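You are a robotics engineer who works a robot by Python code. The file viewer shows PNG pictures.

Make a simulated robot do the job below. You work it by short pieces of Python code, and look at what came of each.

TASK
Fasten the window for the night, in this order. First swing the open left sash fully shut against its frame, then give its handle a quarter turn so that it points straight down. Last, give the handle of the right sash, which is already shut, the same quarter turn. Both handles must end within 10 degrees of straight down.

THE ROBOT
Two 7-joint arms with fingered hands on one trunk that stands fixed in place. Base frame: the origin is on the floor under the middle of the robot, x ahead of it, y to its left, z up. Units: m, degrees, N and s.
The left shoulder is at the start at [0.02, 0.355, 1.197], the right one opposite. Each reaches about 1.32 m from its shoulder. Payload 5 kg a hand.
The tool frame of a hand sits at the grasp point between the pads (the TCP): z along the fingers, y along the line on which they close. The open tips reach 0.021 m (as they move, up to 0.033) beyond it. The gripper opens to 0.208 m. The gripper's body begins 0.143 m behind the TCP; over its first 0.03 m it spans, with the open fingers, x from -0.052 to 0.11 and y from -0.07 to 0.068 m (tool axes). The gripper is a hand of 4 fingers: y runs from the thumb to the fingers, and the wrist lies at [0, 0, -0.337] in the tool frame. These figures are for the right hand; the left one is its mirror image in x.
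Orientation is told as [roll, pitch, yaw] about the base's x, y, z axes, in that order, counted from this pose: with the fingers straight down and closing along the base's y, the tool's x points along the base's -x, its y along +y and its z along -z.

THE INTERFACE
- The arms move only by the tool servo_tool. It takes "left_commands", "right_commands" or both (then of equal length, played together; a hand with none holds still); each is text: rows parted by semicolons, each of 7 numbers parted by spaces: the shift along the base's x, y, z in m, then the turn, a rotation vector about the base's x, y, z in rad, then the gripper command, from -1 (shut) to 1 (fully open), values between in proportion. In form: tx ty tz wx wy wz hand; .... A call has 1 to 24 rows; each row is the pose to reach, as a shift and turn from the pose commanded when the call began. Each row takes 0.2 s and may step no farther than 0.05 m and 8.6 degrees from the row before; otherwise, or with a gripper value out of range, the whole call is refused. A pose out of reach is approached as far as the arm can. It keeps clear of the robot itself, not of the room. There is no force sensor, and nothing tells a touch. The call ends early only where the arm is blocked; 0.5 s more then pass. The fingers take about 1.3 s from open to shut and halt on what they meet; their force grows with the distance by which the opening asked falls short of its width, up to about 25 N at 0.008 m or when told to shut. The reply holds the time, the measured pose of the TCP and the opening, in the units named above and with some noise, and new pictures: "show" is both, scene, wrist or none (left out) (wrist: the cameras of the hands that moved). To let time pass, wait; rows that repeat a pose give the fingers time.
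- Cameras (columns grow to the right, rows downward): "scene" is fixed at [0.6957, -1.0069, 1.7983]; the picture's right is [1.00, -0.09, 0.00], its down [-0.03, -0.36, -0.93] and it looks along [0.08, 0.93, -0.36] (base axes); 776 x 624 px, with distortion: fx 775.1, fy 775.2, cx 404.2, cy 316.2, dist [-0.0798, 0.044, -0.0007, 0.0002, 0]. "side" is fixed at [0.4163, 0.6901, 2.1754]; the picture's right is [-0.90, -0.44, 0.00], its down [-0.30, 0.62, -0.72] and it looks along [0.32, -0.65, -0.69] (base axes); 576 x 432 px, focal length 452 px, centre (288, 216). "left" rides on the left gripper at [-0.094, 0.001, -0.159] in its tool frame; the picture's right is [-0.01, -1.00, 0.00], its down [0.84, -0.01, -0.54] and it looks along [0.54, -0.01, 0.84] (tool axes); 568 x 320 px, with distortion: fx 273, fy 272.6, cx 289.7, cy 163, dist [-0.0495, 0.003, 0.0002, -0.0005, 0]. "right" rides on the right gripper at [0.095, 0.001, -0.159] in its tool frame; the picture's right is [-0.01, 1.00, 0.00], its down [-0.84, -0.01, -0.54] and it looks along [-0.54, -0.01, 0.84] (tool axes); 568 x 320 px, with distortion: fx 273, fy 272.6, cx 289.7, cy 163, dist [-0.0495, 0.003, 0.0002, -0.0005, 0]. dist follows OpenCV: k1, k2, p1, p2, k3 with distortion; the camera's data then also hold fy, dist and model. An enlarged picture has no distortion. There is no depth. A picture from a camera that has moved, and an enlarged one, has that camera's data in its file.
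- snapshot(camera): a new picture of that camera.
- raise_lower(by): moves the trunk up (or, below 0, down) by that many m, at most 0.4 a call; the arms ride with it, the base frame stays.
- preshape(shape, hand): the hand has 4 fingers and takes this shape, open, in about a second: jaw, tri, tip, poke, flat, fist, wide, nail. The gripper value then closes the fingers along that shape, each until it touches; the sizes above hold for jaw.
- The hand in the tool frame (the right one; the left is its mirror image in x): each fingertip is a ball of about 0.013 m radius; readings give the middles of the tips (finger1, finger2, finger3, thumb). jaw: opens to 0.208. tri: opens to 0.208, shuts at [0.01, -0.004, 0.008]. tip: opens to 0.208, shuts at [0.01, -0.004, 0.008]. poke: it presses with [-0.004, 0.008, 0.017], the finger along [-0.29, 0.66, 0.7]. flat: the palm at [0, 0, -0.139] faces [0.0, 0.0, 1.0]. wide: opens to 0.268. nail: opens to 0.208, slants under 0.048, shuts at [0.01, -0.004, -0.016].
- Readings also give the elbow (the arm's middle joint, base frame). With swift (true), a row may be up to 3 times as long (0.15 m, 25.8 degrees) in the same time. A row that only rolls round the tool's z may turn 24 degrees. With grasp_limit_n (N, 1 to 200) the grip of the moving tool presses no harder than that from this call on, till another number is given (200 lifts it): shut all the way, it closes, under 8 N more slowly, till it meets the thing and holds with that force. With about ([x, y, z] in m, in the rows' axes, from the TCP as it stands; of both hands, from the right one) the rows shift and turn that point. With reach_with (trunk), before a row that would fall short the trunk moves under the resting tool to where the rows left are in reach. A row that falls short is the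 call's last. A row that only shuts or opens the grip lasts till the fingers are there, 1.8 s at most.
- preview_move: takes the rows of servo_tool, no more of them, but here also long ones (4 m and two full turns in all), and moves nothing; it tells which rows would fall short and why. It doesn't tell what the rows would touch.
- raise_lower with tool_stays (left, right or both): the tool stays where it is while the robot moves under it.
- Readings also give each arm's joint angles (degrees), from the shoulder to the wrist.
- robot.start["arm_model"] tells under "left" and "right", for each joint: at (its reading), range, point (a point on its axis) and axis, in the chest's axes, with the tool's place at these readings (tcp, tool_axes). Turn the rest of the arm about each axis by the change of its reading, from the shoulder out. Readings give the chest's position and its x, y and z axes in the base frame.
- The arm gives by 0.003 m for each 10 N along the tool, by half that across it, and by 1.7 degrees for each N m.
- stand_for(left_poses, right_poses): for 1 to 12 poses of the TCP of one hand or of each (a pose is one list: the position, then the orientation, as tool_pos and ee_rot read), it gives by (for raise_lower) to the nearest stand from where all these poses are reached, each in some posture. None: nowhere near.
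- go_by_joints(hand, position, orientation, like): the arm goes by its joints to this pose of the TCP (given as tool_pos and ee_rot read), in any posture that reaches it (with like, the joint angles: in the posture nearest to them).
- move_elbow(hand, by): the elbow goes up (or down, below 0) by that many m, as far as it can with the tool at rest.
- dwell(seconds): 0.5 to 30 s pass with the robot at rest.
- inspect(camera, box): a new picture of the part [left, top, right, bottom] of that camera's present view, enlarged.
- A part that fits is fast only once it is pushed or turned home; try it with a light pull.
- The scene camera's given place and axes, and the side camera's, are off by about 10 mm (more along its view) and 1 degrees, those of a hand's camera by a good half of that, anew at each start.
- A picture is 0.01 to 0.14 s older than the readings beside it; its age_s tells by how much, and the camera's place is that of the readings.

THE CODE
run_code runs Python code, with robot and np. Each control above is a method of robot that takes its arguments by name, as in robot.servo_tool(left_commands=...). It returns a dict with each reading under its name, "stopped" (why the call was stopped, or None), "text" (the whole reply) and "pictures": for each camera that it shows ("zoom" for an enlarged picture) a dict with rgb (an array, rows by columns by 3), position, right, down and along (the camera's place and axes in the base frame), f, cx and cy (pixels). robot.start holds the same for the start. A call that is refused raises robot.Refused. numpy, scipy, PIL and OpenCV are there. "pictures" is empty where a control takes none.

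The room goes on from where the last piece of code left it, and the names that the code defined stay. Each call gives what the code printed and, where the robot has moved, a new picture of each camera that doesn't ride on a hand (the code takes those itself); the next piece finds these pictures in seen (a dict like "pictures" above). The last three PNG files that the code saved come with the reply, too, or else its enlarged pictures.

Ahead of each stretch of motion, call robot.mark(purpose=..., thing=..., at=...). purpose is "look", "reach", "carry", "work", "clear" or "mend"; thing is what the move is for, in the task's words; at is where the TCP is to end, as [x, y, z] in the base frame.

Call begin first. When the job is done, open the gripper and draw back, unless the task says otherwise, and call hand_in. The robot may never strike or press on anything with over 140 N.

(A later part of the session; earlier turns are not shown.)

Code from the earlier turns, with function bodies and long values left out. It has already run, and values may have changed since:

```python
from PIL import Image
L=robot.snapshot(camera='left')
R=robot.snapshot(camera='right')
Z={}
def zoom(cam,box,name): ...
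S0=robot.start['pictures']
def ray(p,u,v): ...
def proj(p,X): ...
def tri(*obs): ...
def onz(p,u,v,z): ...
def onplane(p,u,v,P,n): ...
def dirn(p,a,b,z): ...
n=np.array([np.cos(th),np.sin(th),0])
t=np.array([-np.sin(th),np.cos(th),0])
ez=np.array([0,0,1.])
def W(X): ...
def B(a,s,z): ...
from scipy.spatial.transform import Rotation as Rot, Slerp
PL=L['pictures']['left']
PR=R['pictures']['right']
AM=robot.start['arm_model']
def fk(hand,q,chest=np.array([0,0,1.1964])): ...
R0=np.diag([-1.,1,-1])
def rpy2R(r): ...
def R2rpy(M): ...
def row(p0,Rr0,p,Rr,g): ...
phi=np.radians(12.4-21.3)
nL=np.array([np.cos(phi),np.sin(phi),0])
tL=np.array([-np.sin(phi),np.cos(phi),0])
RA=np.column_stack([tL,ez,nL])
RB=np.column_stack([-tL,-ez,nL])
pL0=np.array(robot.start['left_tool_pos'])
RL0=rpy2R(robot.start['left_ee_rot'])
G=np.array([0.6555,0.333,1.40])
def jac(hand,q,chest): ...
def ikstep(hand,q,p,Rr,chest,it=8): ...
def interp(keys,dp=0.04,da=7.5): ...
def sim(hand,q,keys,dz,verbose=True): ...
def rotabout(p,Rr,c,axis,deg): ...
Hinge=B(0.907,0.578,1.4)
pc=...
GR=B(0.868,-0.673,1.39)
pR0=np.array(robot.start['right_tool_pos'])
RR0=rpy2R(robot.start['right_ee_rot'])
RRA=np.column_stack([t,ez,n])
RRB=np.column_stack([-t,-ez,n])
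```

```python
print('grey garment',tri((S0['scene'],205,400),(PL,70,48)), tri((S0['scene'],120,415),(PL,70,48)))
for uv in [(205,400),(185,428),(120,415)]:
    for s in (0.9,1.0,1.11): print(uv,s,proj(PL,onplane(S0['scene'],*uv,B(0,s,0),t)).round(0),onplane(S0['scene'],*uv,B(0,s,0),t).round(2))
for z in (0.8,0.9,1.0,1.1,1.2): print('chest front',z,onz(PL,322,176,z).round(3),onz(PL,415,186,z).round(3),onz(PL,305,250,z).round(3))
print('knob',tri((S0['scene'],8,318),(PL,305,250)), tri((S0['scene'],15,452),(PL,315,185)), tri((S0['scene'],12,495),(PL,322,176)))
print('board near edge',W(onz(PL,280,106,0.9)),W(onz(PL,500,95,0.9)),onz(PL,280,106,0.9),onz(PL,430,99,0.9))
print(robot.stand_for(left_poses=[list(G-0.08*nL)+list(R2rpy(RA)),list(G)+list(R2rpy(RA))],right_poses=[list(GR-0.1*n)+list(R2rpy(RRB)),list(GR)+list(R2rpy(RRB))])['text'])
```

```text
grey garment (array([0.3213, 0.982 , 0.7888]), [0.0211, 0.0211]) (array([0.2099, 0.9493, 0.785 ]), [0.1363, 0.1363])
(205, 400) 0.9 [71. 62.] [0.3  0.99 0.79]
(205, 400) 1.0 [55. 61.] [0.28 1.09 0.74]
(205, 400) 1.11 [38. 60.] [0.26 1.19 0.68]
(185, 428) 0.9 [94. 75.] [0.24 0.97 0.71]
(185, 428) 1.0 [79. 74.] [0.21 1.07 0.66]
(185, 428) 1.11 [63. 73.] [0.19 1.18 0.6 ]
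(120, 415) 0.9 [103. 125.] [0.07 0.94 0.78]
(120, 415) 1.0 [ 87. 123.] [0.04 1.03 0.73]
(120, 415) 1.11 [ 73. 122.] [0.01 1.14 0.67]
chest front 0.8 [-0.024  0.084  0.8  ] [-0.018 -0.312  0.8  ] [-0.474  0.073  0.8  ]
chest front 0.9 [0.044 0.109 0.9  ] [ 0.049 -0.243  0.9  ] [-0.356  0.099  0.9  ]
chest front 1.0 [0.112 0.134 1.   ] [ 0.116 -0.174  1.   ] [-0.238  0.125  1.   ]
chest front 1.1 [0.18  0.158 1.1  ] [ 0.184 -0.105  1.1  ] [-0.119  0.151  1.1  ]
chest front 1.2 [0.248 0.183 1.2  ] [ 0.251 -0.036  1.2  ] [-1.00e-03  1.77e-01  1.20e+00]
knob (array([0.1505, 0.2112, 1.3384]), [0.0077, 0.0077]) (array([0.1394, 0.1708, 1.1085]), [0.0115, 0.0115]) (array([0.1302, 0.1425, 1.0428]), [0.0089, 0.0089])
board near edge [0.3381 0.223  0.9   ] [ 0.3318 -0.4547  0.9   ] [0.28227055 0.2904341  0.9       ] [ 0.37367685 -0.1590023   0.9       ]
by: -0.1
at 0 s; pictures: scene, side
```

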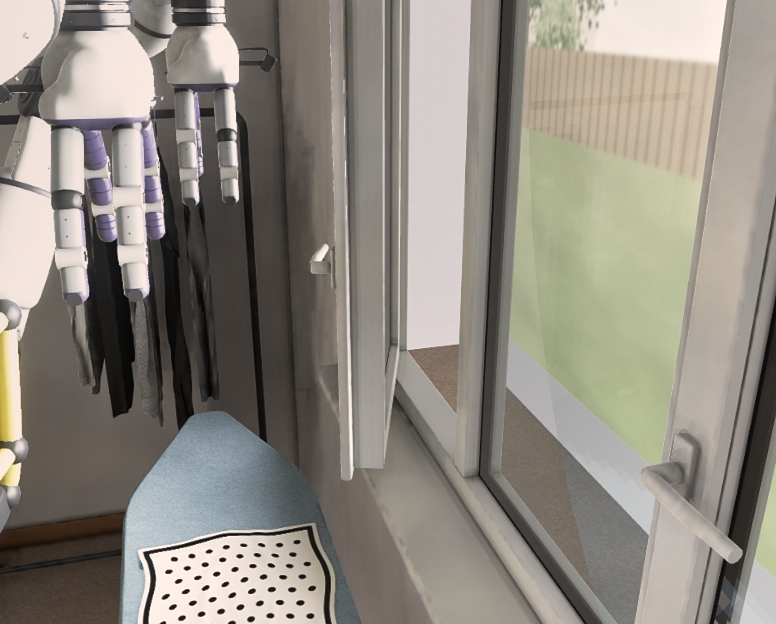

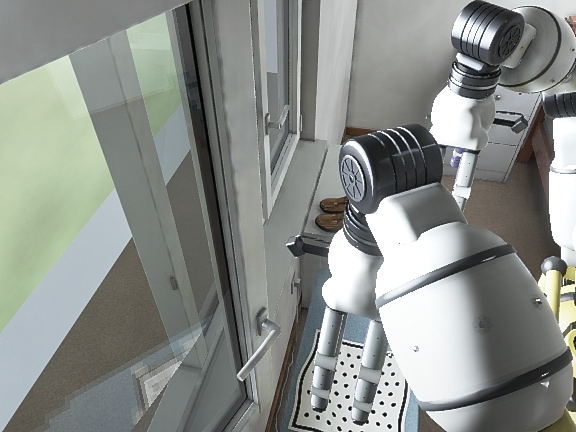

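```python
def gv(w): return 2*w/0.208-1
def pose(r,h): return np.array(r[h+'_tool_pos']),rpy2R(r[h+'_ee_rot'])
def ease(N,k=0.25):
    u=(np.arange(N)+0.5)/N; w=np.minimum(1,np.minimum(u,1-u)/k*0.75+0.25); return np.cumsum(w)/w.sum()
def rows(p0,R0_,lst): return ';'.join(row(p0,R0_,p,Rr,g) for p,Rr,g in lst)
def brief(r):
    print('stopped',r['stopped'],'t',r['time_s'])
    for h in ('left','right'): print(h,r[h+'_tool_pos'],W(r[h+'_tool_pos']),r[h+'_ee_rot'],'w',r[h+'_gripper_width'],'q',r[h+'_joint angles'],'elbow',r[h+'_elbow'])
    print('chest',r['chest position'])
pre=G-0.07*nL
robot.mark(purpose='reach',thing='handle of the left sash',at=[float(x) for x in pre.round(3)])
r=robot.raise_lower(by=-0.13); brief(r)
p0,Ra=pose(r,'left')
rv=Rot.from_matrix(RA@Ra.T).as_rotvec()
lst=[(p0+(pre-p0)*u**1.3,Rot.from_rotvec(rv*u).as_matrix()@Ra,1+(gv(0.075)-1)*min(1,u*1.6)) for u in ease(20)]
cmd=rows(p0,Ra,lst)
pv=robot.preview_move(left_commands=cmd); print(pv['text'])
if 'fall short' not in pv['text']:
    r=robot.servo_tool(left_commands=cmd,show='wrist'); brief(r)
    PL1=r['pictures']['left']; Image.fromarray(PL1['rgb']).resize((1136,640),Image.LANCZOS).save('left1.png')
```

```text
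stopped None t 2.1
left [0.4891, 0.2918, 1.4068] [0.5404 0.18   1.4068] [-0.1, -0.1, 7.6] w 0.2078 q [164.9, 26.4, -123.4, 74.9, -30.8, 115.1, -40.4] elbow [0.1705, 0.5516, 1.5143]
right [0.4465, -0.1279, 1.4065] [ 0.4086 -0.2208  1.4065] [0.0, -0.1, 7.5] w 0.208 q [156.4, 18.5, -103.1, 73.5, -31.1, 115.1, 144.0] elbow [0.2358, -0.483, 1.5166]
chest [0.0019, 0.0002, 1.0683]
every row is in reach
left fingertips at the last pose, as now bent (base frame): [[0.591, 0.314, 1.516], [0.6, 0.372, 1.516], [0.6, 0.371, 1.282], [0.592, 0.314, 1.282]]
stopped None t 6.7
left [0.5895, 0.3444, 1.4004] [0.6497 0.2098 1.4004] [90.2, 0.1, -99.0] w 0.0745 q [144.2, 70.6, -88.1, 140.0, -120.5, 70.2, -108.5] elbow [0.146, 0.8262, 1.2309]
right [0.4482, -0.1301, 1.4057] [ 0.4098 -0.2233  1.4057] [0.0, 0.0, 7.5] w 0.208 q [156.4, 18.4, -103.1, 73.4, -31.1, 115.2, 143.9] elbow [0.2382, -0.4846, 1.5165]
chest [0.0034, 0.0006, 1.0668]
at 7 s; pictures: scene, side, left1.png
```

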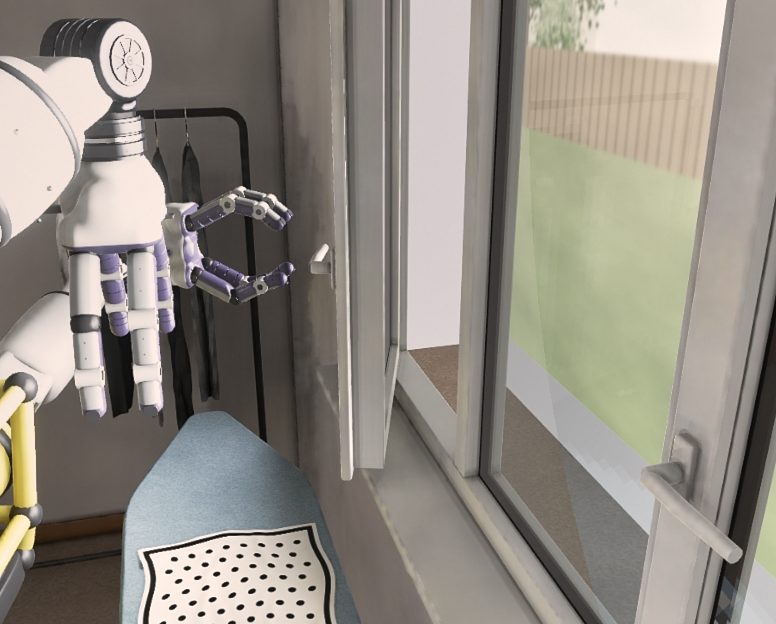

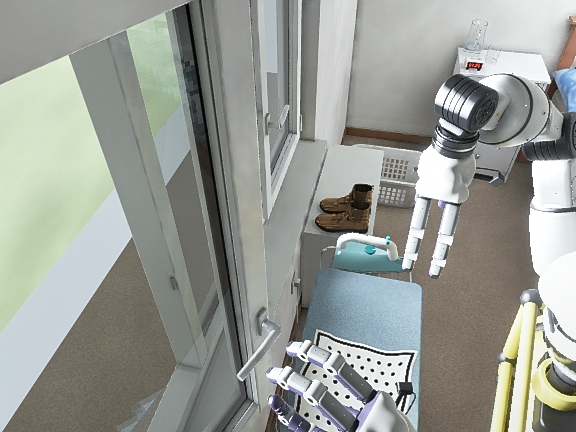

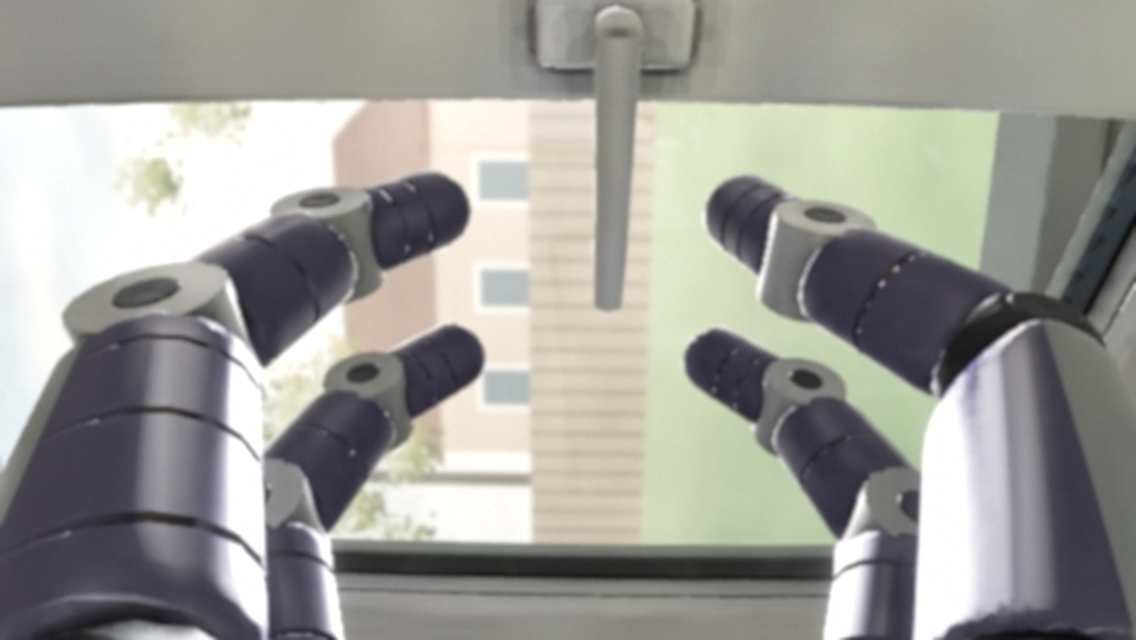

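```python
from PIL import ImageDraw
def tips(r,h):
    p,Rr=pose(r,h); return [p+Rr@np.array(x) for x in r[h+'_fingertips']]
def overlay(p,pts,name,scale=1,rad=0.013):
    im=Image.fromarray(p['rgb']); im=im.resize((im.width*scale,im.height*scale),Image.LANCZOS); d=ImageDraw.Draw(im)
    for i,X in enumerate(pts):
        u,v=(proj(p,X)+0.5)*scale-0.5; rr=rad*p['f']*scale/((X-p['position'])@p['along'])
        d.ellipse([u-rr,v-rr,u+rr,v+rr],outline=(255,0,0)); d.text((u,v),str(i),fill=(255,255,0)); print(name,i,round(u,1),round(v,1),round(rr,1))
    im.save(name+'.png')
r1=r
print(r['left_fingertips'])
T1=tips(r,'left')
a=robot.inspect(camera='scene',box=[235,185,355,305])['pictures']['zoom']; Z['sc1']=a; overlay(a,T1,'sc1')
a=robot.inspect(camera='side',box=[215,295,375,432])['pictures']['zoom']; Z['si1']=a; overlay(a,T1,'si1',2)
overlay(PL1,T1,'left1',2)
```

```text
[[-0.0293, 0.0503, 0.0078], [0.0292, 0.05, 0.008], [0.0293, -0.0502, 0.0084], [-0.0287, -0.051, 0.0086]]
sc1 0 311.7 246.0 39.0
sc1 1 349.6 203.1 37.5
sc1 2 367.2 477.9 36.6
sc1 3 332.6 533.1 38.0
si1 0 556.9 334.6 46.2
si1 1 432.6 495.3 48.3
si1 2 438.3 657.9 44.2
si1 3 550.4 505.9 42.5
left1 0 422.9 218.9 40.1
left1 1 445.4 363.1 34.0
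left1 2 706.2 365.1 33.9
left1 3 732.3 223.2 39.8
at 7 s; pictures: sc1.png, si1.png, left1.png
```

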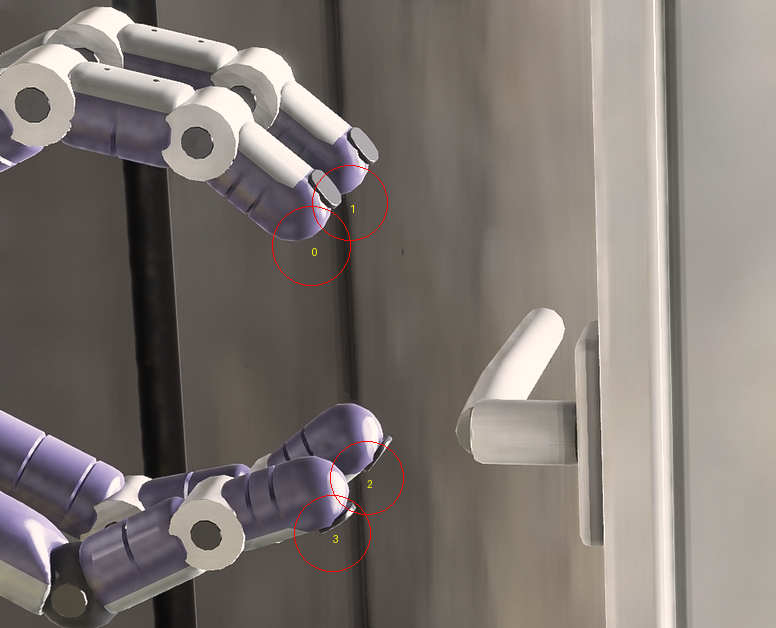

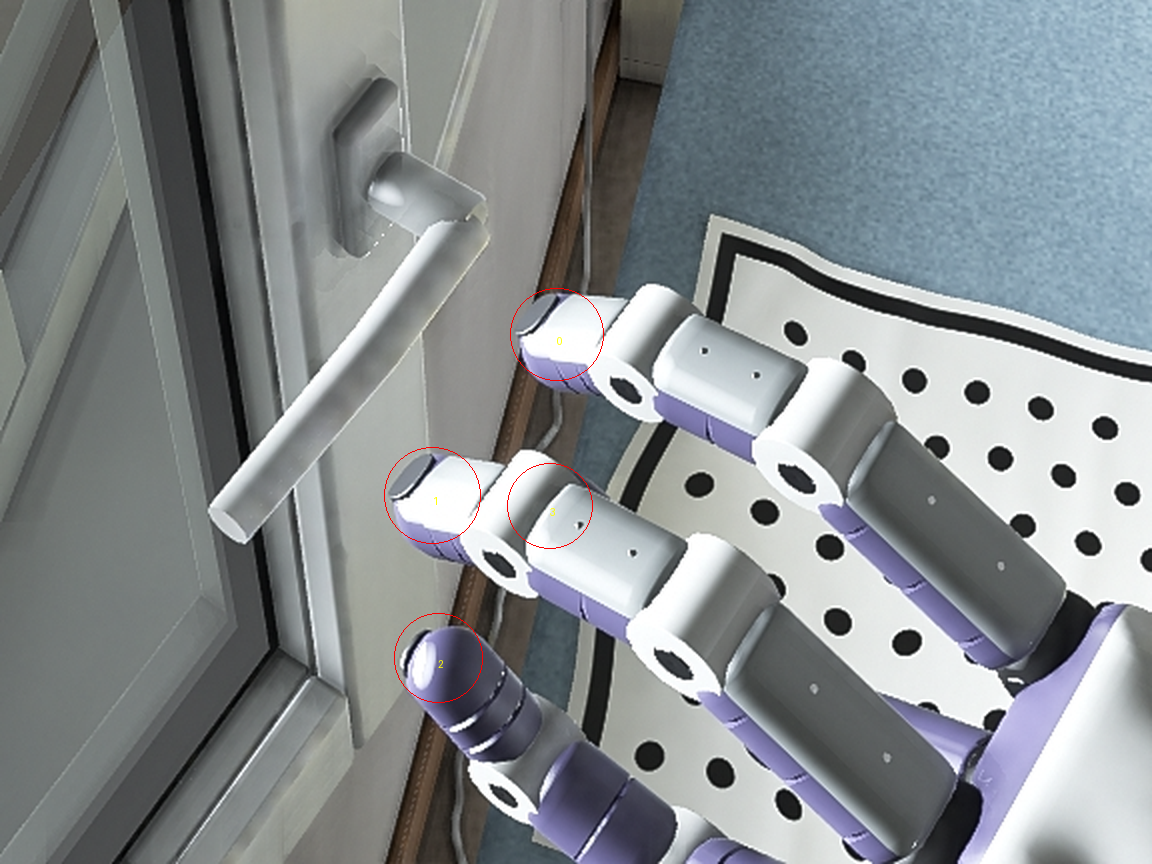

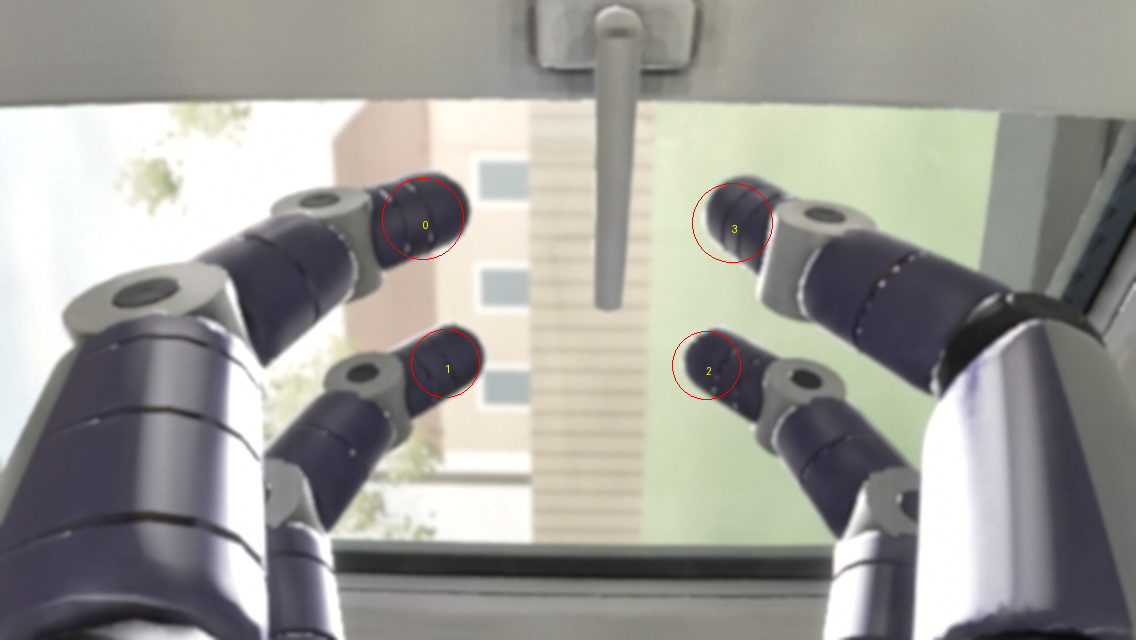

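```python
T1R=tips(r1,'right')
a=robot.inspect(camera='scene',box=[65,290,195,430])['pictures']['zoom']; Z['sc1r']=a; overlay(a,T1R,'sc1r')
a=robot.inspect(camera='side',box=[385,205,475,290])['pictures']['zoom']; Z['si1r']=a; overlay(a,T1R,'si1r',2)
a=robot.inspect(camera='left',box=[200,0,420,200])['pictures']['zoom']; Z['l1']=a; overlay(a,T1,'l1',2)
```

```text
sc1r 0 381.2 212.4 42.9
sc1r 1 579.1 195.2 42.3
sc1r 2 518.8 548.2 53.0
sc1r 3 268.7 574.8 53.9
si1r 0 618.1 678.8 60.0
si1r 1 348.6 616.3 59.2
si1r 2 477.1 -55.0 51.2
si1r 3 711.7 -9.3 51.7
l1 0 257.4 354.1 62.2
l1 1 293.1 579.1 52.7
l1 2 698.5 582.3 52.5
l1 3 739.7 360.8 61.6
at 7 s; pictures: sc1r.png, si1r.png, l1.png
```

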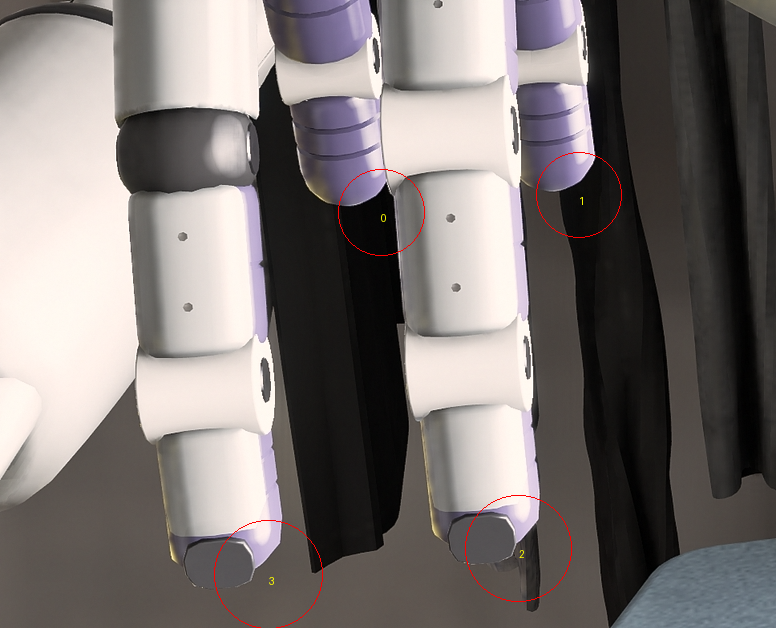

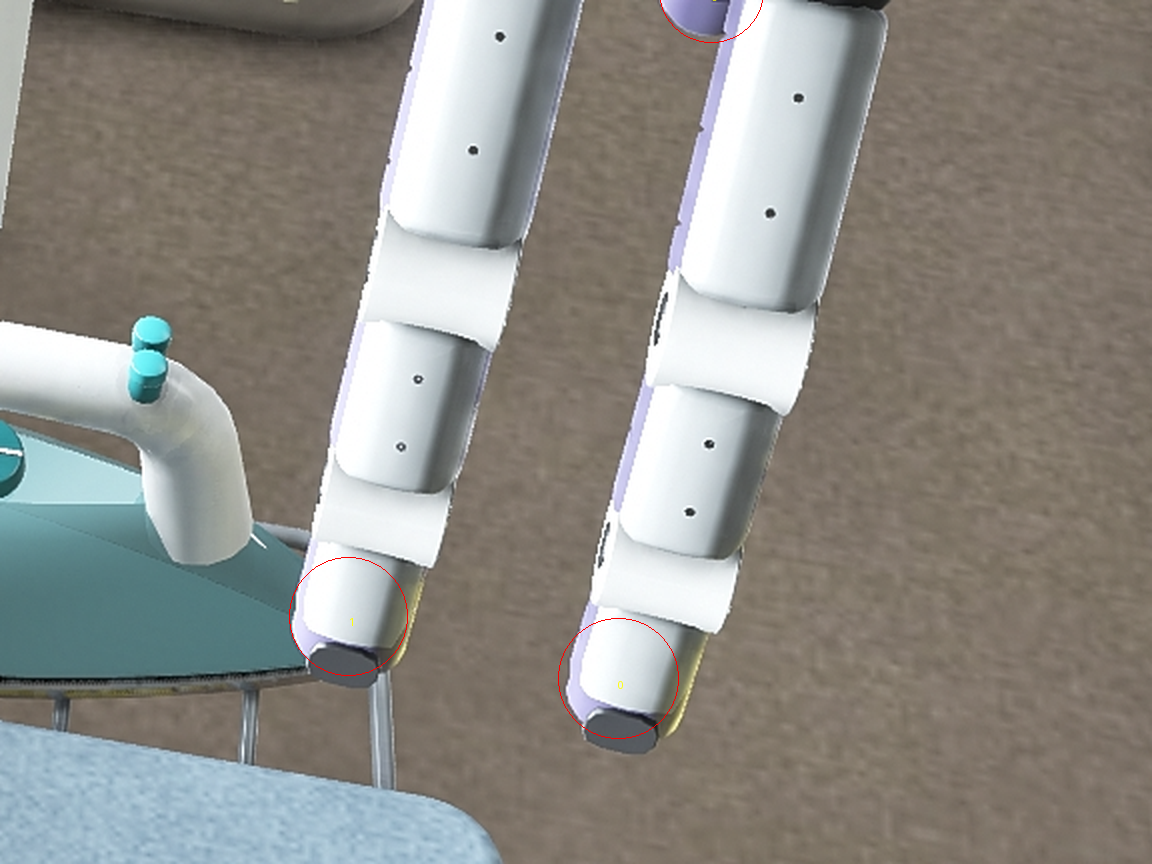

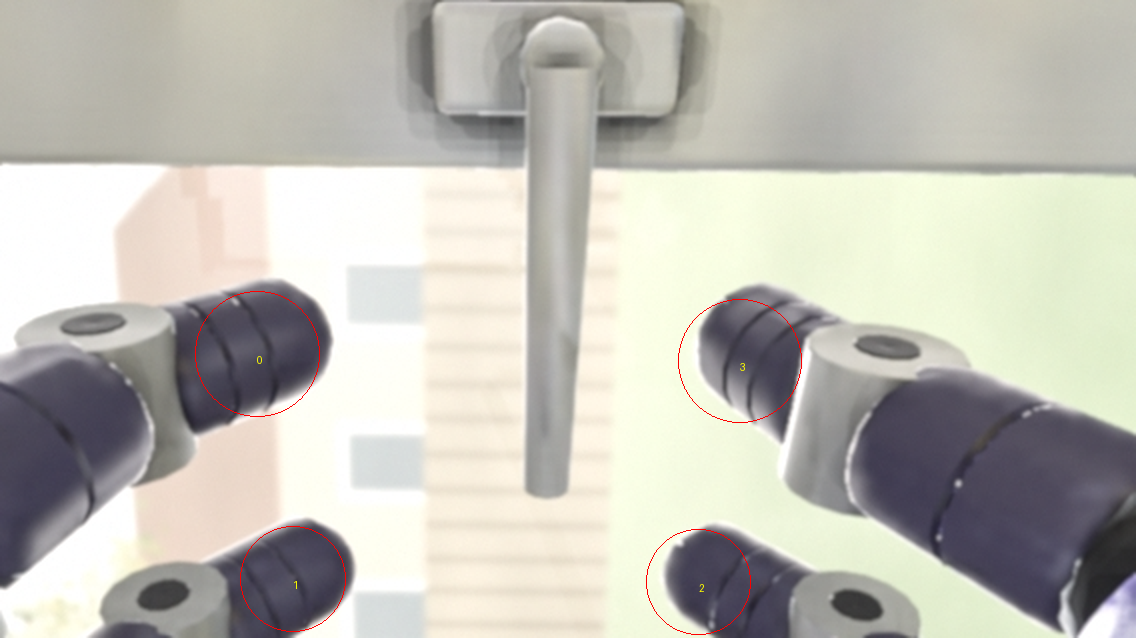

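```python
from scipy.optimize import least_squares
def h2(u,v): return ((u+0.5)/2-0.5,(v+0.5)/2-0.5)
known=[]  # cam name, pic, uv, X, sigma(px)
for X,uv in zip(T1,[(296,205),(332,160),(348,438),(314,492)]): known.append(('scene',Z['sc1'],uv,X,3))
for X,uv in zip(T1R,[(344,164),(552,150),(486,500),(226,524)]): known.append(('scene',Z['sc1r'],uv,X,4))
for X,uv in zip(T1,[(560,335),(434,497),(446,665)]): known.append(('side',Z['si1'],h2(*uv),X,2.5))
for X,uv in zip([T1R[0],T1R[1],T1R[3]],[(627,688),(352,622),(712,-14)]): known.append(('side',Z['si1r'],h2(*uv),X,3))
for X,uv in zip(T1,[(271,340),(303,568),(716,574),(758,344)]): known.append(('left',Z['l1'],h2(*uv),X,2.5))
T0R=tips(robot.start,'right')
for X,uv in zip(T0R,[(935,232),(886,372),(288,375),(238,235)]): known.append(('right',PR,h2(*uv),X,2))
pts={'Ltip':[('scene',Z['sc_lh'],(357,232)),('side',Z['si_lh'],(190,364)),('left',Z['l1'],h2(547,490))],
'Lne':[('scene',Z['sc_lh'],(268,360)),('side',Z['si_lh'],(339,178)),('left',Z['l1'],h2(563,55))],
'Lnb':[('scene',Z['sc_lh'],(395,362)),('side',Z['si_lh'],(290,153))],
'Rtip':[('scene',Z['sc_rh'],(532,498)),('side',Z['si_rh'],(323,125))],
'Rnb':[('scene',Z['sc_rh'],(320,192)),('side',Z['si_rh'],(237,215))],
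'Rne':[('scene',Z['sc_rh'],(200,205)),('side',Z['si_rh'],(288,219))],
'mfr':[('scene',Z['sc_br'],(54,233)),('right',Z['r_mid'],(415,121))],
'mfl':[('scene',Z['sc_br'],(35,208)),('right',Z['r_mid'],(441,120))],
'glass':[('scene',Z['sc_br'],(88,230)),('right',Z['r_mid'],(414,133))],
'sashc':[('scene',Z['sc_bot'],(195,527)),('right',Z['r_mid'],(462,26))]}
cams=['scene','side','left','right']
def corr(p,c):
    q=dict(p); A=np.column_stack([p['right'],p['down'],p['along']]); A2=A@Rot.from_rotvec(c[3:]).as_matrix()
    q['position']=p['position']+A@c[:3]; q['right'],q['down'],q['along']=A2.T; return q
def fit():
    names=list(pts)
    x0=np.r_[np.zeros(24),np.concatenate([tri(*[(p,*uv) for c,p,uv in pts[k]])[0] for k in names])]
    def res(x):
        C={c:x[6*i:6*i+6] for i,c in enumerate(cams)};P={k:x[24+3*i:27+3*i] for i,k in enumerate(names)};out=[]
        for c in cams:
            s=1 if c in('scene','side') else 0.55
            out+=list(C[c][:3]/(s*np.array([0.007,0.007,0.012])))+list(C[c][3:]/np.radians(0.7*s))
        for c,p,uv,X,sg in known: out+=list((proj(corr(p,C[c]),X)-uv)/sg)
        for k in names:
            for c,p,uv in pts[k]: out+=list((proj(corr(p,C[c]),P[k])-uv)/3)
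        for k in ('Ltip','Lnb','Rtip','Rnb','Rne'): out.append((P[k][2]-P['Lne'][2])/0.002)
        return np.array(out)
    s=least_squares(res,x0,x_scale=0.01)
    C={c:s.x[6*i:6*i+6] for i,c in enumerate(cams)};P={k:s.x[24+3*i:27+3*i] for i,k in enumerate(names)}
    print('cost',s.cost,len(s.fun))
    for c in cams: print(c,C[c][:3].round(4),np.degrees(C[c][3:]).round(2))
    for k in names: print(k,P[k].round(4),W(P[k]))
    return C,P
C,P=fit()
def cz(name,c): return corr(Z[name],C[c])
dirn(cz('r_mid','right'),(163,149),(413,133),1.01)
dirn(cz('sc_br','scene'),(372,626),(88,230),1.01)
dirn(cz('sc_br','scene'),(272,626),(1,215),0.97)
dirn(cz('r_mid','right'),(80,72),(455,38),0.97)
dirn(cz('sc_bot','scene'),(325,626),(113,185),0.97)
dirn(cz('sc_bot','scene'),(334,488),(378,190),1.01)
for nm,uv in dict(lm_r=(415,121),lm_l=(441,120),rm_l=(161,139),glassL=(413,133),glassR=(163,149)).items():
    print(nm,W(onz(cz('r_mid','right'),*uv,P['mfr'][2])))
for a in (0.90,0.907,0.914): print('R hinge',W(onplane(cz('si_rh','side'),388,168,B(a,0,0),n)),W(onplane(cz('si_rh','side'),382,275,B(a,0,0),n)))
```

```text
cost 15.050239094843207 117
scene [0.002  0.0073 0.0106] [-0.14  0.15 -0.73]
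side [ 0.0008 -0.0028 -0.0017] [-0.04 -0.1   0.26]
left [-0.0028  0.0023  0.0028] [-0.07 -0.15  0.02]
right [-0.0027 -0.0027 -0.0019] [ 0.15 -0.09 -0.23]
Ltip [0.6717 0.3777 1.3889] [0.7371 0.2246 1.3889]
Lne [0.6504 0.2574 1.3886] [0.6905 0.1118 1.3886]
Lnb [0.6835 0.2556 1.388 ] [0.7225 0.1028 1.388 ]
Rtip [ 1.0112 -0.5229  1.3889] [ 0.8753 -0.7279  1.3889]
Rnb [ 1.0159 -0.399   1.388 ] [ 0.9065 -0.6079  1.388 ]
Rne [ 0.9808 -0.4053  1.3895] [ 0.8709 -0.6065  1.3895]
mfr [0.9174 0.1944 1.0035] [ 0.9377 -0.0071  1.0035]
mfl [0.9105 0.2485 0.9939] [0.9427 0.0472 0.9939]
glass [0.9467 0.2001 1.0019] [ 0.9676 -0.0078  1.0019]
sashc [0.6947 0.22   0.9903] [0.7257 0.0657 0.9903]
[ 1.0491 -0.3167  1.01  ] [0.9406 0.1944 1.01  ] 11.98
[ 1.0378 -0.2367  1.01  ] [0.944  0.1877 1.01  ] 12.47
[ 0.9937 -0.1931  0.97  ] [0.8858 0.2766 0.97  ] 12.94
[ 0.8986 -0.4855  0.97  ] [0.7328 0.227  0.97  ] 13.1
[0.7634 0.1512 0.97  ] [0.6377 0.7049 0.97  ] 12.79
[0.7724 0.2238 1.01  ] [0.8254 0.6029 1.01  ] -7.96
lm_r [ 0.9341 -0.0081  1.0035]
lm_l [0.9363 0.0443 1.0035]
rm_l [ 0.9341 -0.5349  1.0035]
glassL [ 0.9666 -0.0102  1.0035]
glassR [ 0.9627 -0.5376  1.0035]
R hinge [ 0.9    -1.0651  1.1524] [ 0.9    -1.0467  1.0516]
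R hinge [ 0.907  -1.0985  1.1316] [ 0.907  -1.0797  1.0288]
R hinge [ 0.914  -1.1319  1.1109] [ 0.914  -1.1127  1.006 ]
at 7 s; pictures: none, as the robot has not moved
```

```python
dl=P['Ltip']-P['Lne']; dl[2]=0; dl/=np.linalg.norm(dl)
GL=P['Lne']+0.068*dl-0.007*nL; print(GL)
robot.mark(purpose='reach',thing='handle of the left sash',at=[float(x) for x in GL.round(3)])
p0,Ra=pre.copy(),RA.copy()   # the pose last commanded
pm=np.array(r['left_tool_pos']); p0=pm
d=GL-p0; dn=(d@nL)*nL; dlat=d-dn
lst=[(p0+dn*u+dlat*min(1,u*1.7),RA,gv(0.075-0.03*u)) for u in ease(6)]
lst.append((GL,RA,-1))
r=robot.servo_tool(left_commands=rows(p0,RA,lst),show='wrist'); brief(r); print(r['left_fingertips'])
r2=r; Image.fromarray(r['pictures']['left']['rgb']).resize((1136,640),Image.LANCZOS).save('left2.png')
zoom('scene',[255,195,375,315],'sc2'); zoom('side',[200,290,340,420],'si2');
```

```text
[0.65533648 0.32548631 1.38863979]
stopped None t 10.1
left [0.6545, 0.3257, 1.3878] [0.7092 0.1776 1.3878] [90.1, 0.3, -99.0] w 0.0125 q [139.0, 66.4, -91.3, 136.2, -128.7, 67.3, -105.6] elbow [0.1817, 0.8074, 1.2442]
right [0.4483, -0.1299, 1.4057] [ 0.4099 -0.2231  1.4057] [0.0, 0.0, 7.5] w 0.208 q [156.3, 18.5, -103.1, 73.6, -31.1, 115.0, 144.0] elbow [0.241, -0.4846, 1.5134]
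chest [0.0031, -0.0008, 1.0685]
[[-0.0287, 0.0177, 0.0083], [0.0284, 0.0176, 0.0074], [0.0293, -0.0181, 0.0086], [-0.0297, -0.0162, 0.0077]]
sc2 (628, 776, 3) {'position': array([ 0.6957, -1.0069,  1.7983]), 'right': array([ 0.9964, -0.0854,  0.    ]), 'down': array([-0.0308, -0.359 , -0.9328]), 'along': array([ 0.0796,  0.9294, -0.3603]), 'f': 4042.3, 'cx': 854.8, 'cy': 634.6, 'age_s': 0.079}
si2 (432, 576, 3) {'position': array([0.4163, 0.6901, 2.1754]), 'right': array([-0.8983, -0.4393,  0.    ]), 'down': array([-0.3047,  0.6231, -0.7204]), 'along': array([ 0.3165, -0.6472, -0.6936]), 'f': 1501.3, 'cx': 347.8, 'cy': -245.9, 'age_s': 0.047}
at 10 s; pictures: scene, side, left2.png, sc2.png, si2.png
```

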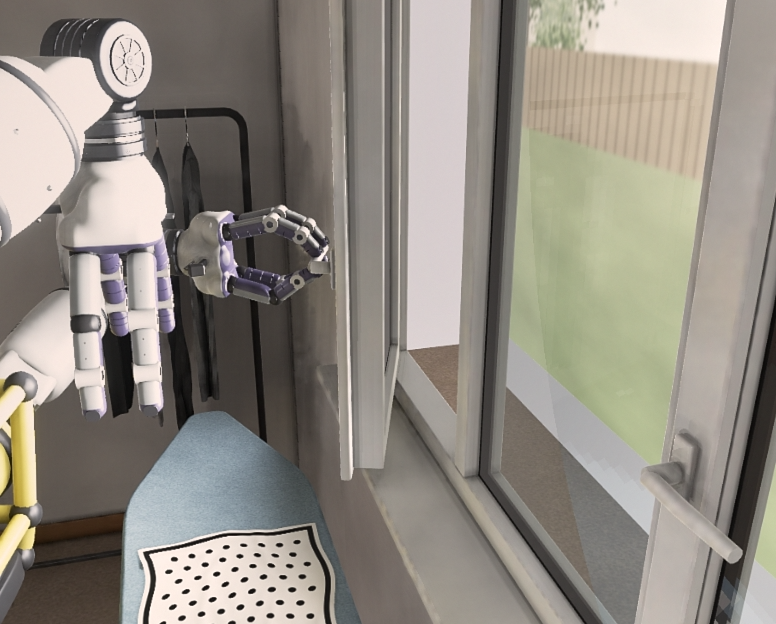

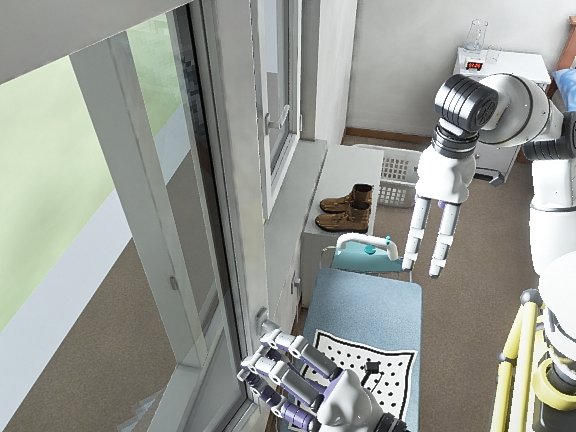

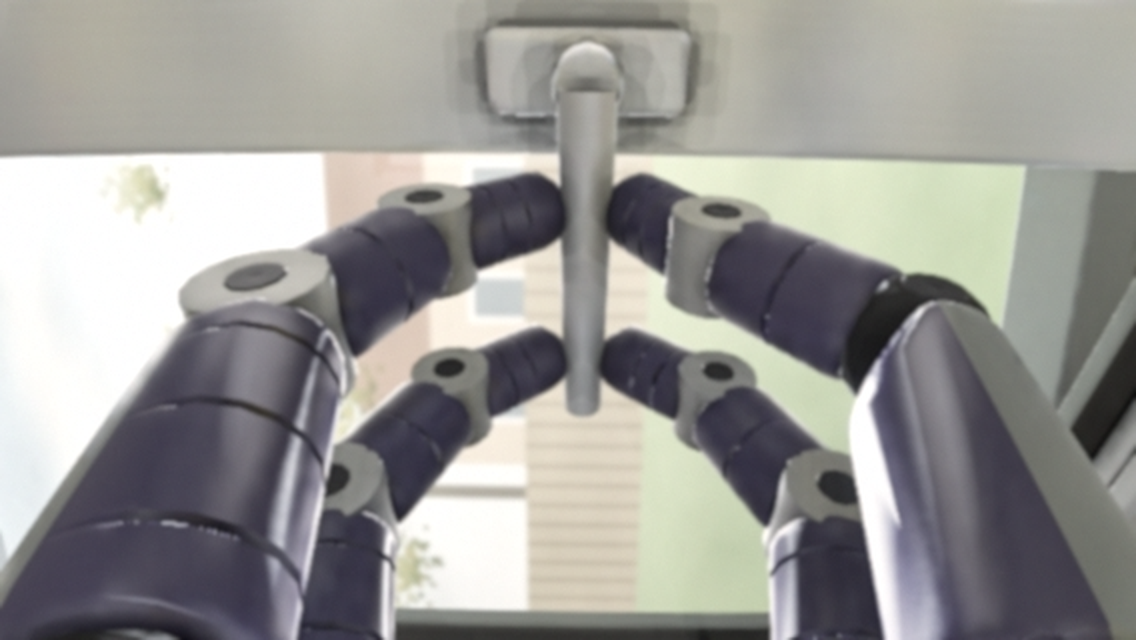

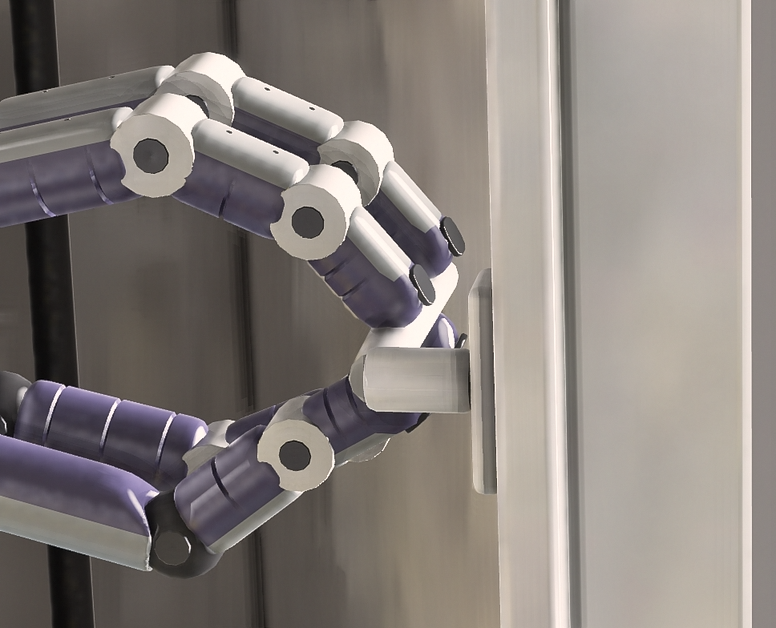

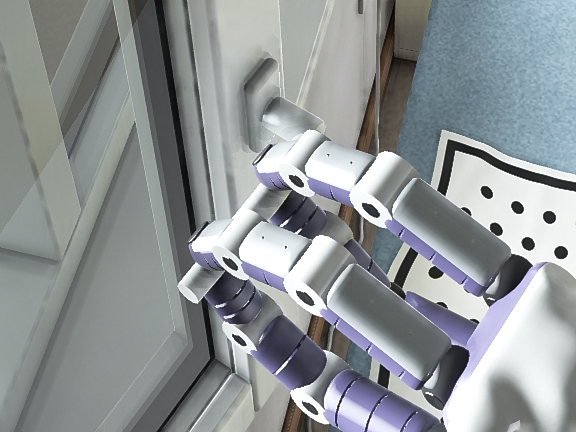

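```python
Hinge=B(0.908,0.59,1.39)
ang=20.9
pc,Rc=rotabout(GL,RA,Hinge,ez,ang); print(pc,W(pc),W(rotabout(P['Lnb'],RA,Hinge,ez,ang)[0]))
us=np.cumsum([0.4,0.8,1,1,1,1,1,1,1,0.9,0.7,0.5,0.35,0.2]); us/=us[-1]
lst=[(*rotabout(GL,RA,Hinge,ez,ang*u),-1) for u in us]
robot.mark(purpose='work',thing='left sash',at=[float(x) for x in pc.round(3)])
r=robot.servo_tool(left_commands=rows(GL,RA,lst),show='wrist'); brief(r); print(r['left_fingertips'])
r3=r; Image.fromarray(r['pictures']['left']['rgb']).resize((1136,640),Image.LANCZOS).save('left3.png')
zoom('scene',[380,190,520,330],'sc3'); zoom('scene',[380,380,520,510],'sc3b');
```

```text
[0.82123991 0.31743145 1.38863979] [0.8702 0.1337 1.3886] [0.9085 0.0687 1.388 ]
stopped None t 13.2
left [0.8134, 0.3149, 1.3877] [0.862  0.1329 1.3877] [90.0, 0.1, -78.5] w 0.0132 q [133.5, 44.1, -99.3, 117.6, -143.1, 83.9, -94.9] elbow [0.3156, 0.6846, 1.3289]
right [0.4482, -0.129, 1.4057] [ 0.41   -0.2222  1.4057] [0.0, -0.1, 7.5] w 0.208 q [156.4, 18.4, -103.1, 73.3, -31.1, 115.3, 143.9] elbow [0.2362, -0.4778, 1.5157]
chest [0.0033, -0.0001, 1.0668]
[[-0.0291, 0.0172, 0.0081], [0.0284, 0.0176, 0.0074], [0.0293, -0.0181, 0.0086], [-0.0298, -0.0168, 0.0079]]
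sc3 (628, 776, 3) {'position': array([ 0.6957, -1.0069,  1.7983]), 'right': array([ 0.9964, -0.0854,  0.    ]), 'down': array([-0.0308, -0.359 , -0.9328]), 'along': array([ 0.0796,  0.9294, -0.3603]), 'f': 3467.7, 'cx': 182.3, 'cy': 566.4, 'age_s': 0.106}
sc3b (628, 776, 3) {'position': array([ 0.6957, -1.0069,  1.7983]), 'right': array([ 0.9964, -0.0854,  0.    ]), 'down': array([-0.0308, -0.359 , -0.9328]), 'along': array([ 0.0796,  0.9294, -0.3603]), 'f': 3711.0, 'cx': 167.2, 'cy': -305.9, 'age_s': 0.106}
at 13 s; pictures: scene, side, left3.png, sc3.png, sc3b.png
```

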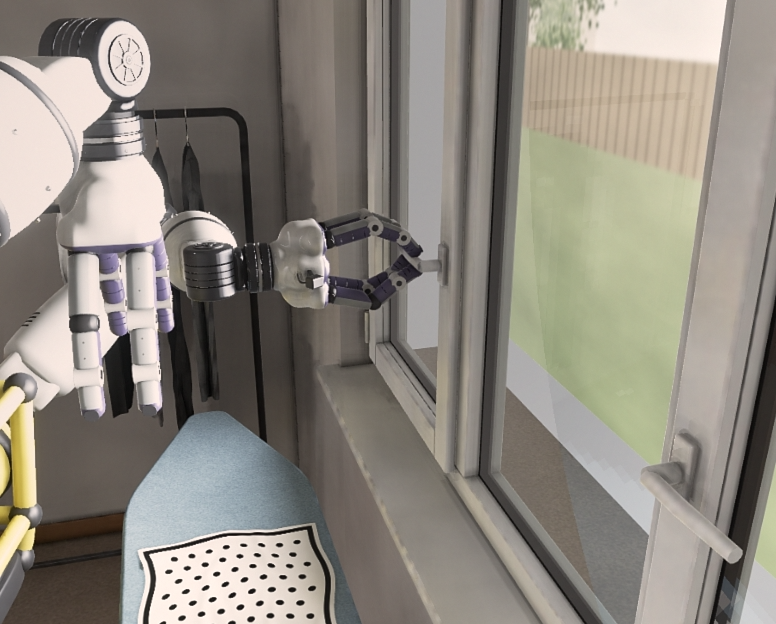

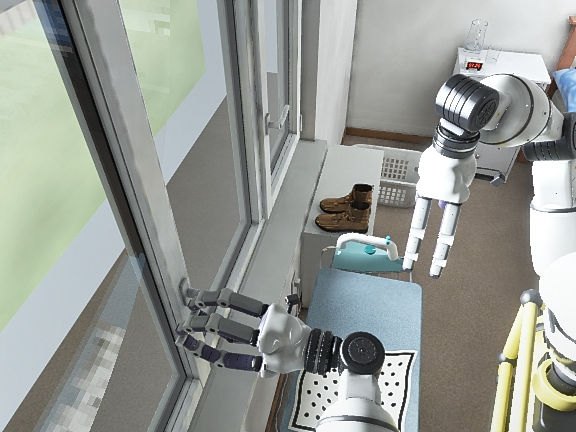

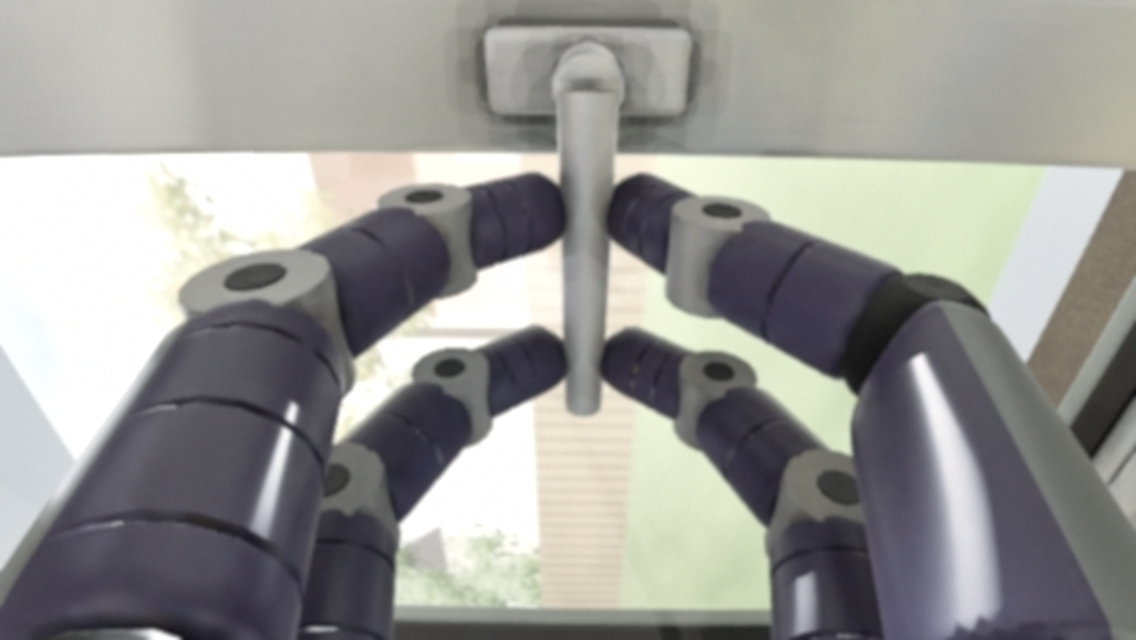

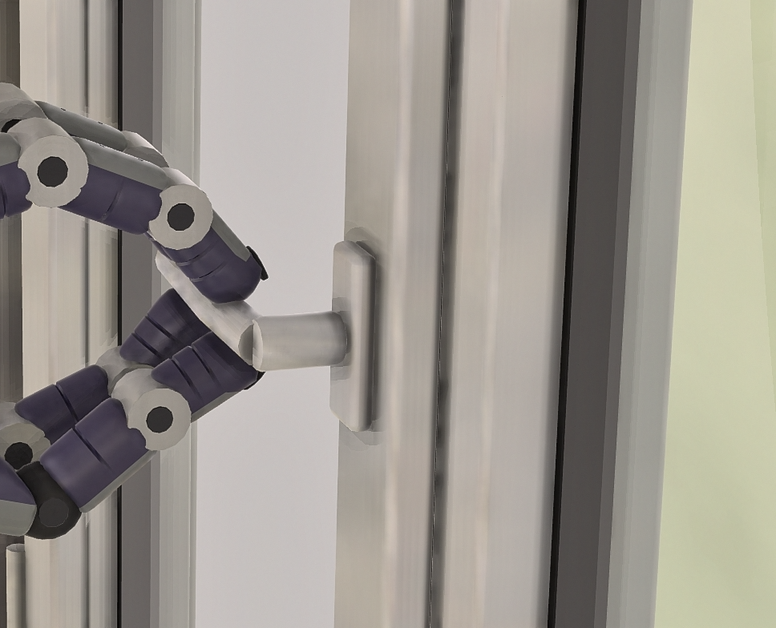

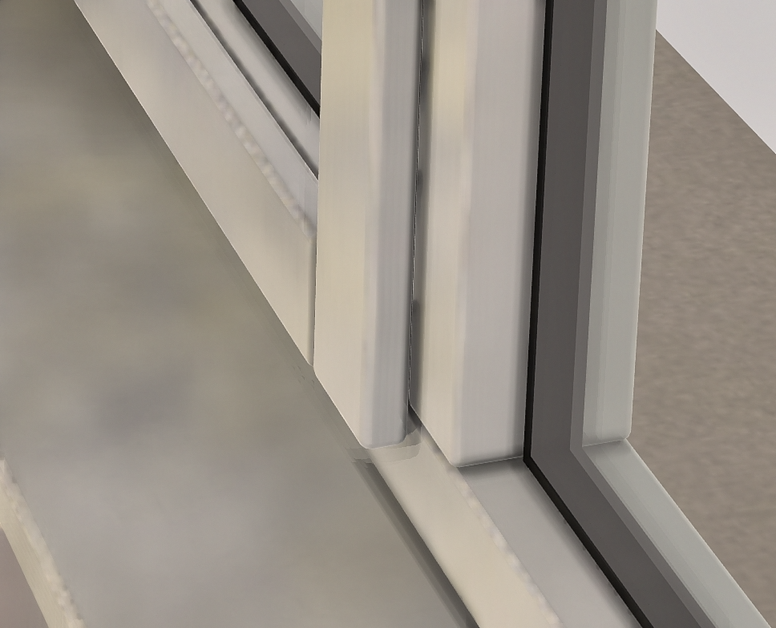

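```python
zoom('scene',[435,440,490,495],'sc3c'); zoom('side',[165,265,245,345],'si3'); zoom('right',[340,170,450,260],'r3');
```

```text
sc3c (628, 776, 3) {'position': array([ 0.6957, -1.0069,  1.7983]), 'right': array([ 0.9964, -0.0854,  0.    ]), 'down': array([-0.0308, -0.359 , -0.9328]), 'along': array([ 0.0796,  0.9294, -0.3603]), 'f': 8760.5, 'cx': -274.2, 'cy': -1403.0, 'age_s': 0.106}
si3 (432, 576, 3) {'position': array([0.4163, 0.6901, 2.1754]), 'right': array([-0.8983, -0.4393,  0.    ]), 'down': array([-0.3047,  0.6231, -0.7204]), 'along': array([ 0.3165, -0.6472, -0.6936]), 'f': 2439.6, 'cx': 736.2, 'cy': -264.6, 'age_s': 0.074}
r3 (319, 568, 3) {'position': array([ 0.3541, -0.1394,  1.5655]), 'right': array([-1.194e-01,  9.928e-01, -3.000e-04]), 'down': array([0.8356, 0.1006, 0.54  ]), 'along': array([ 0.5362,  0.0641, -0.8416]), 'f': 941.6, 'cx': -86.4, 'cy': -24.4, 'age_s': 0.044}
at 13 s; pictures: sc3c.png, si3.png, r3.png
```

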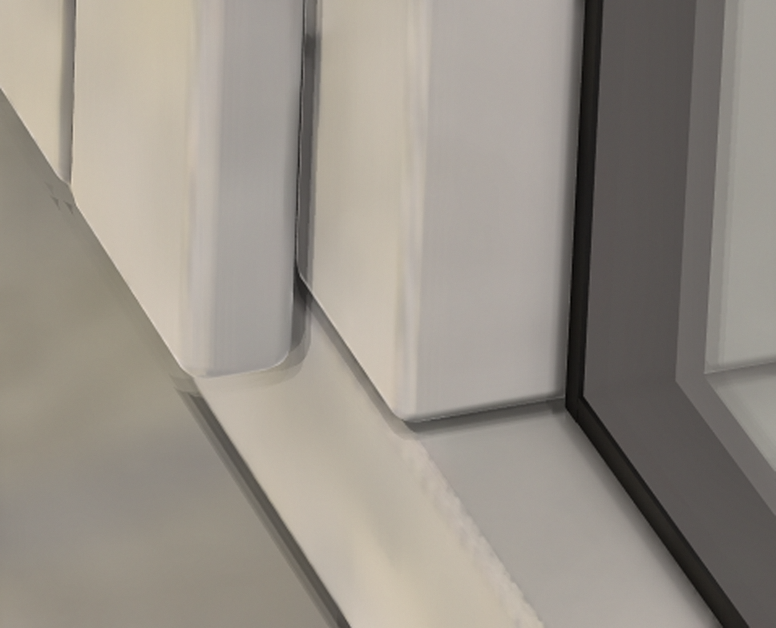

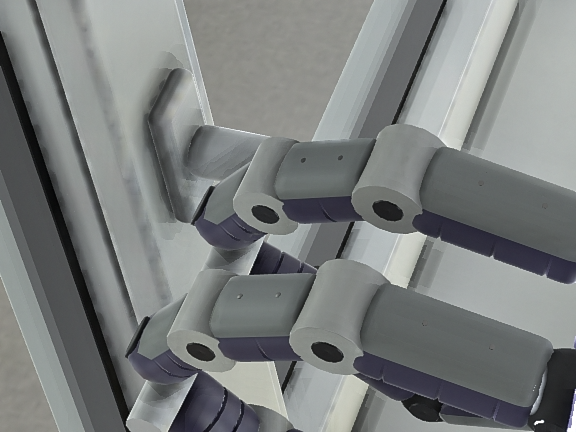

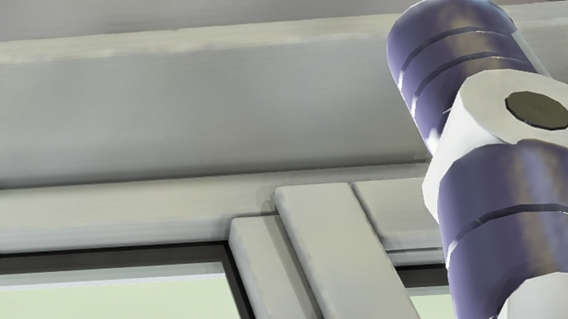

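```python
zoom('right',[120,185,230,275],'r3b'); zoom('right',[100,150,470,320],'r3c');
cS=cz('sc3','scene'); cSi=cz('si3','side')
X,e=tri((cS,338,337),(cSi,196,150)); print('L neck base now',X,W(X),e)
X,e=tri((cz('sc3c','scene'),188,374),(cz('r3','right'),276,187)); print('L sash corner',W(X),e)
X,e=tri((cz('sc3c','scene'),403,420),(cz('r3','right'),231,219)); print('mullion corner',W(X),e)
```

```text
r3b (319, 568, 3) {'position': array([ 0.3541, -0.1394,  1.5655]), 'right': array([-1.194e-01,  9.928e-01, -3.000e-04]), 'down': array([0.8356, 0.1006, 0.54  ]), 'along': array([ 0.5362,  0.0641, -0.8416]), 'f': 935.3, 'cx': 685.0, 'cy': -75.8, 'age_s': 0.044}
r3c (319, 568, 3) {'position': array([ 0.3541, -0.1394,  1.5655]), 'right': array([-1.194e-01,  9.928e-01, -3.000e-04]), 'down': array([0.8356, 0.1006, 0.54  ]), 'along': array([ 0.5362,  0.0641, -0.8416]), 'f': 402.2, 'cx': 291.1, 'cy': 56.4, 'age_s': 0.044}
L neck base now [0.8679 0.2599 1.3885] [0.9035 0.0675 1.3885] [0.0006, 0.0006]
L sash corner [0.916  0.0334 0.9911] [0.0004, 0.0004]
mullion corner [ 0.9385 -0.0055  1.0025] [0.0002, 0.0002]
at 13 s; pictures: r3b.png, r3c.png
```

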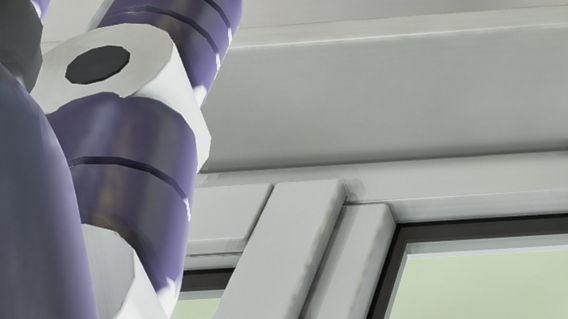

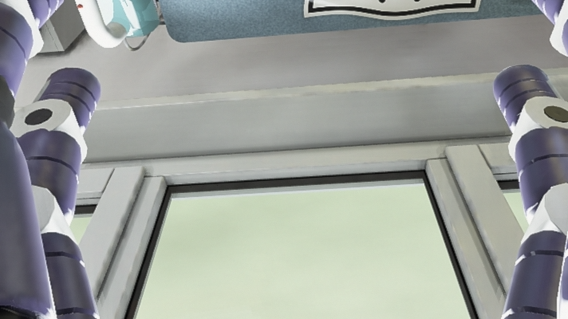

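```python
for nm,pic,s_,m_ in (('L','r3',(276,186.5),(231,219)),('R','r3b',(343,179),(388,204))):
    a1=W(onz(cz(pic,'right'),*s_,0.9905)); a2=W(onz(cz(pic,'right'),*m_,1.0025)); print(nm,a1,a2,(a1-a2).round(4))
print('lip thickness',W(onplane(cz('sc3c','scene'),190,300,B(0,0.0334,0),t)),W(onplane(cz('sc3c','scene'),294,300,B(0,0.0334,0),t)))
```

```text
L [0.9156 0.0333 0.9905] [ 0.9382 -0.0055  1.0025] [-0.0226  0.0388 -0.012 ]
R [ 0.9159 -0.5777  0.9905] [ 0.9379 -0.5397  1.0025] [-0.022 -0.038 -0.012]
lip thickness [0.9161 0.0334 1.0056] [0.9345 0.0334 1.0024]
at 13 s; pictures: none, as the robot has not moved
```

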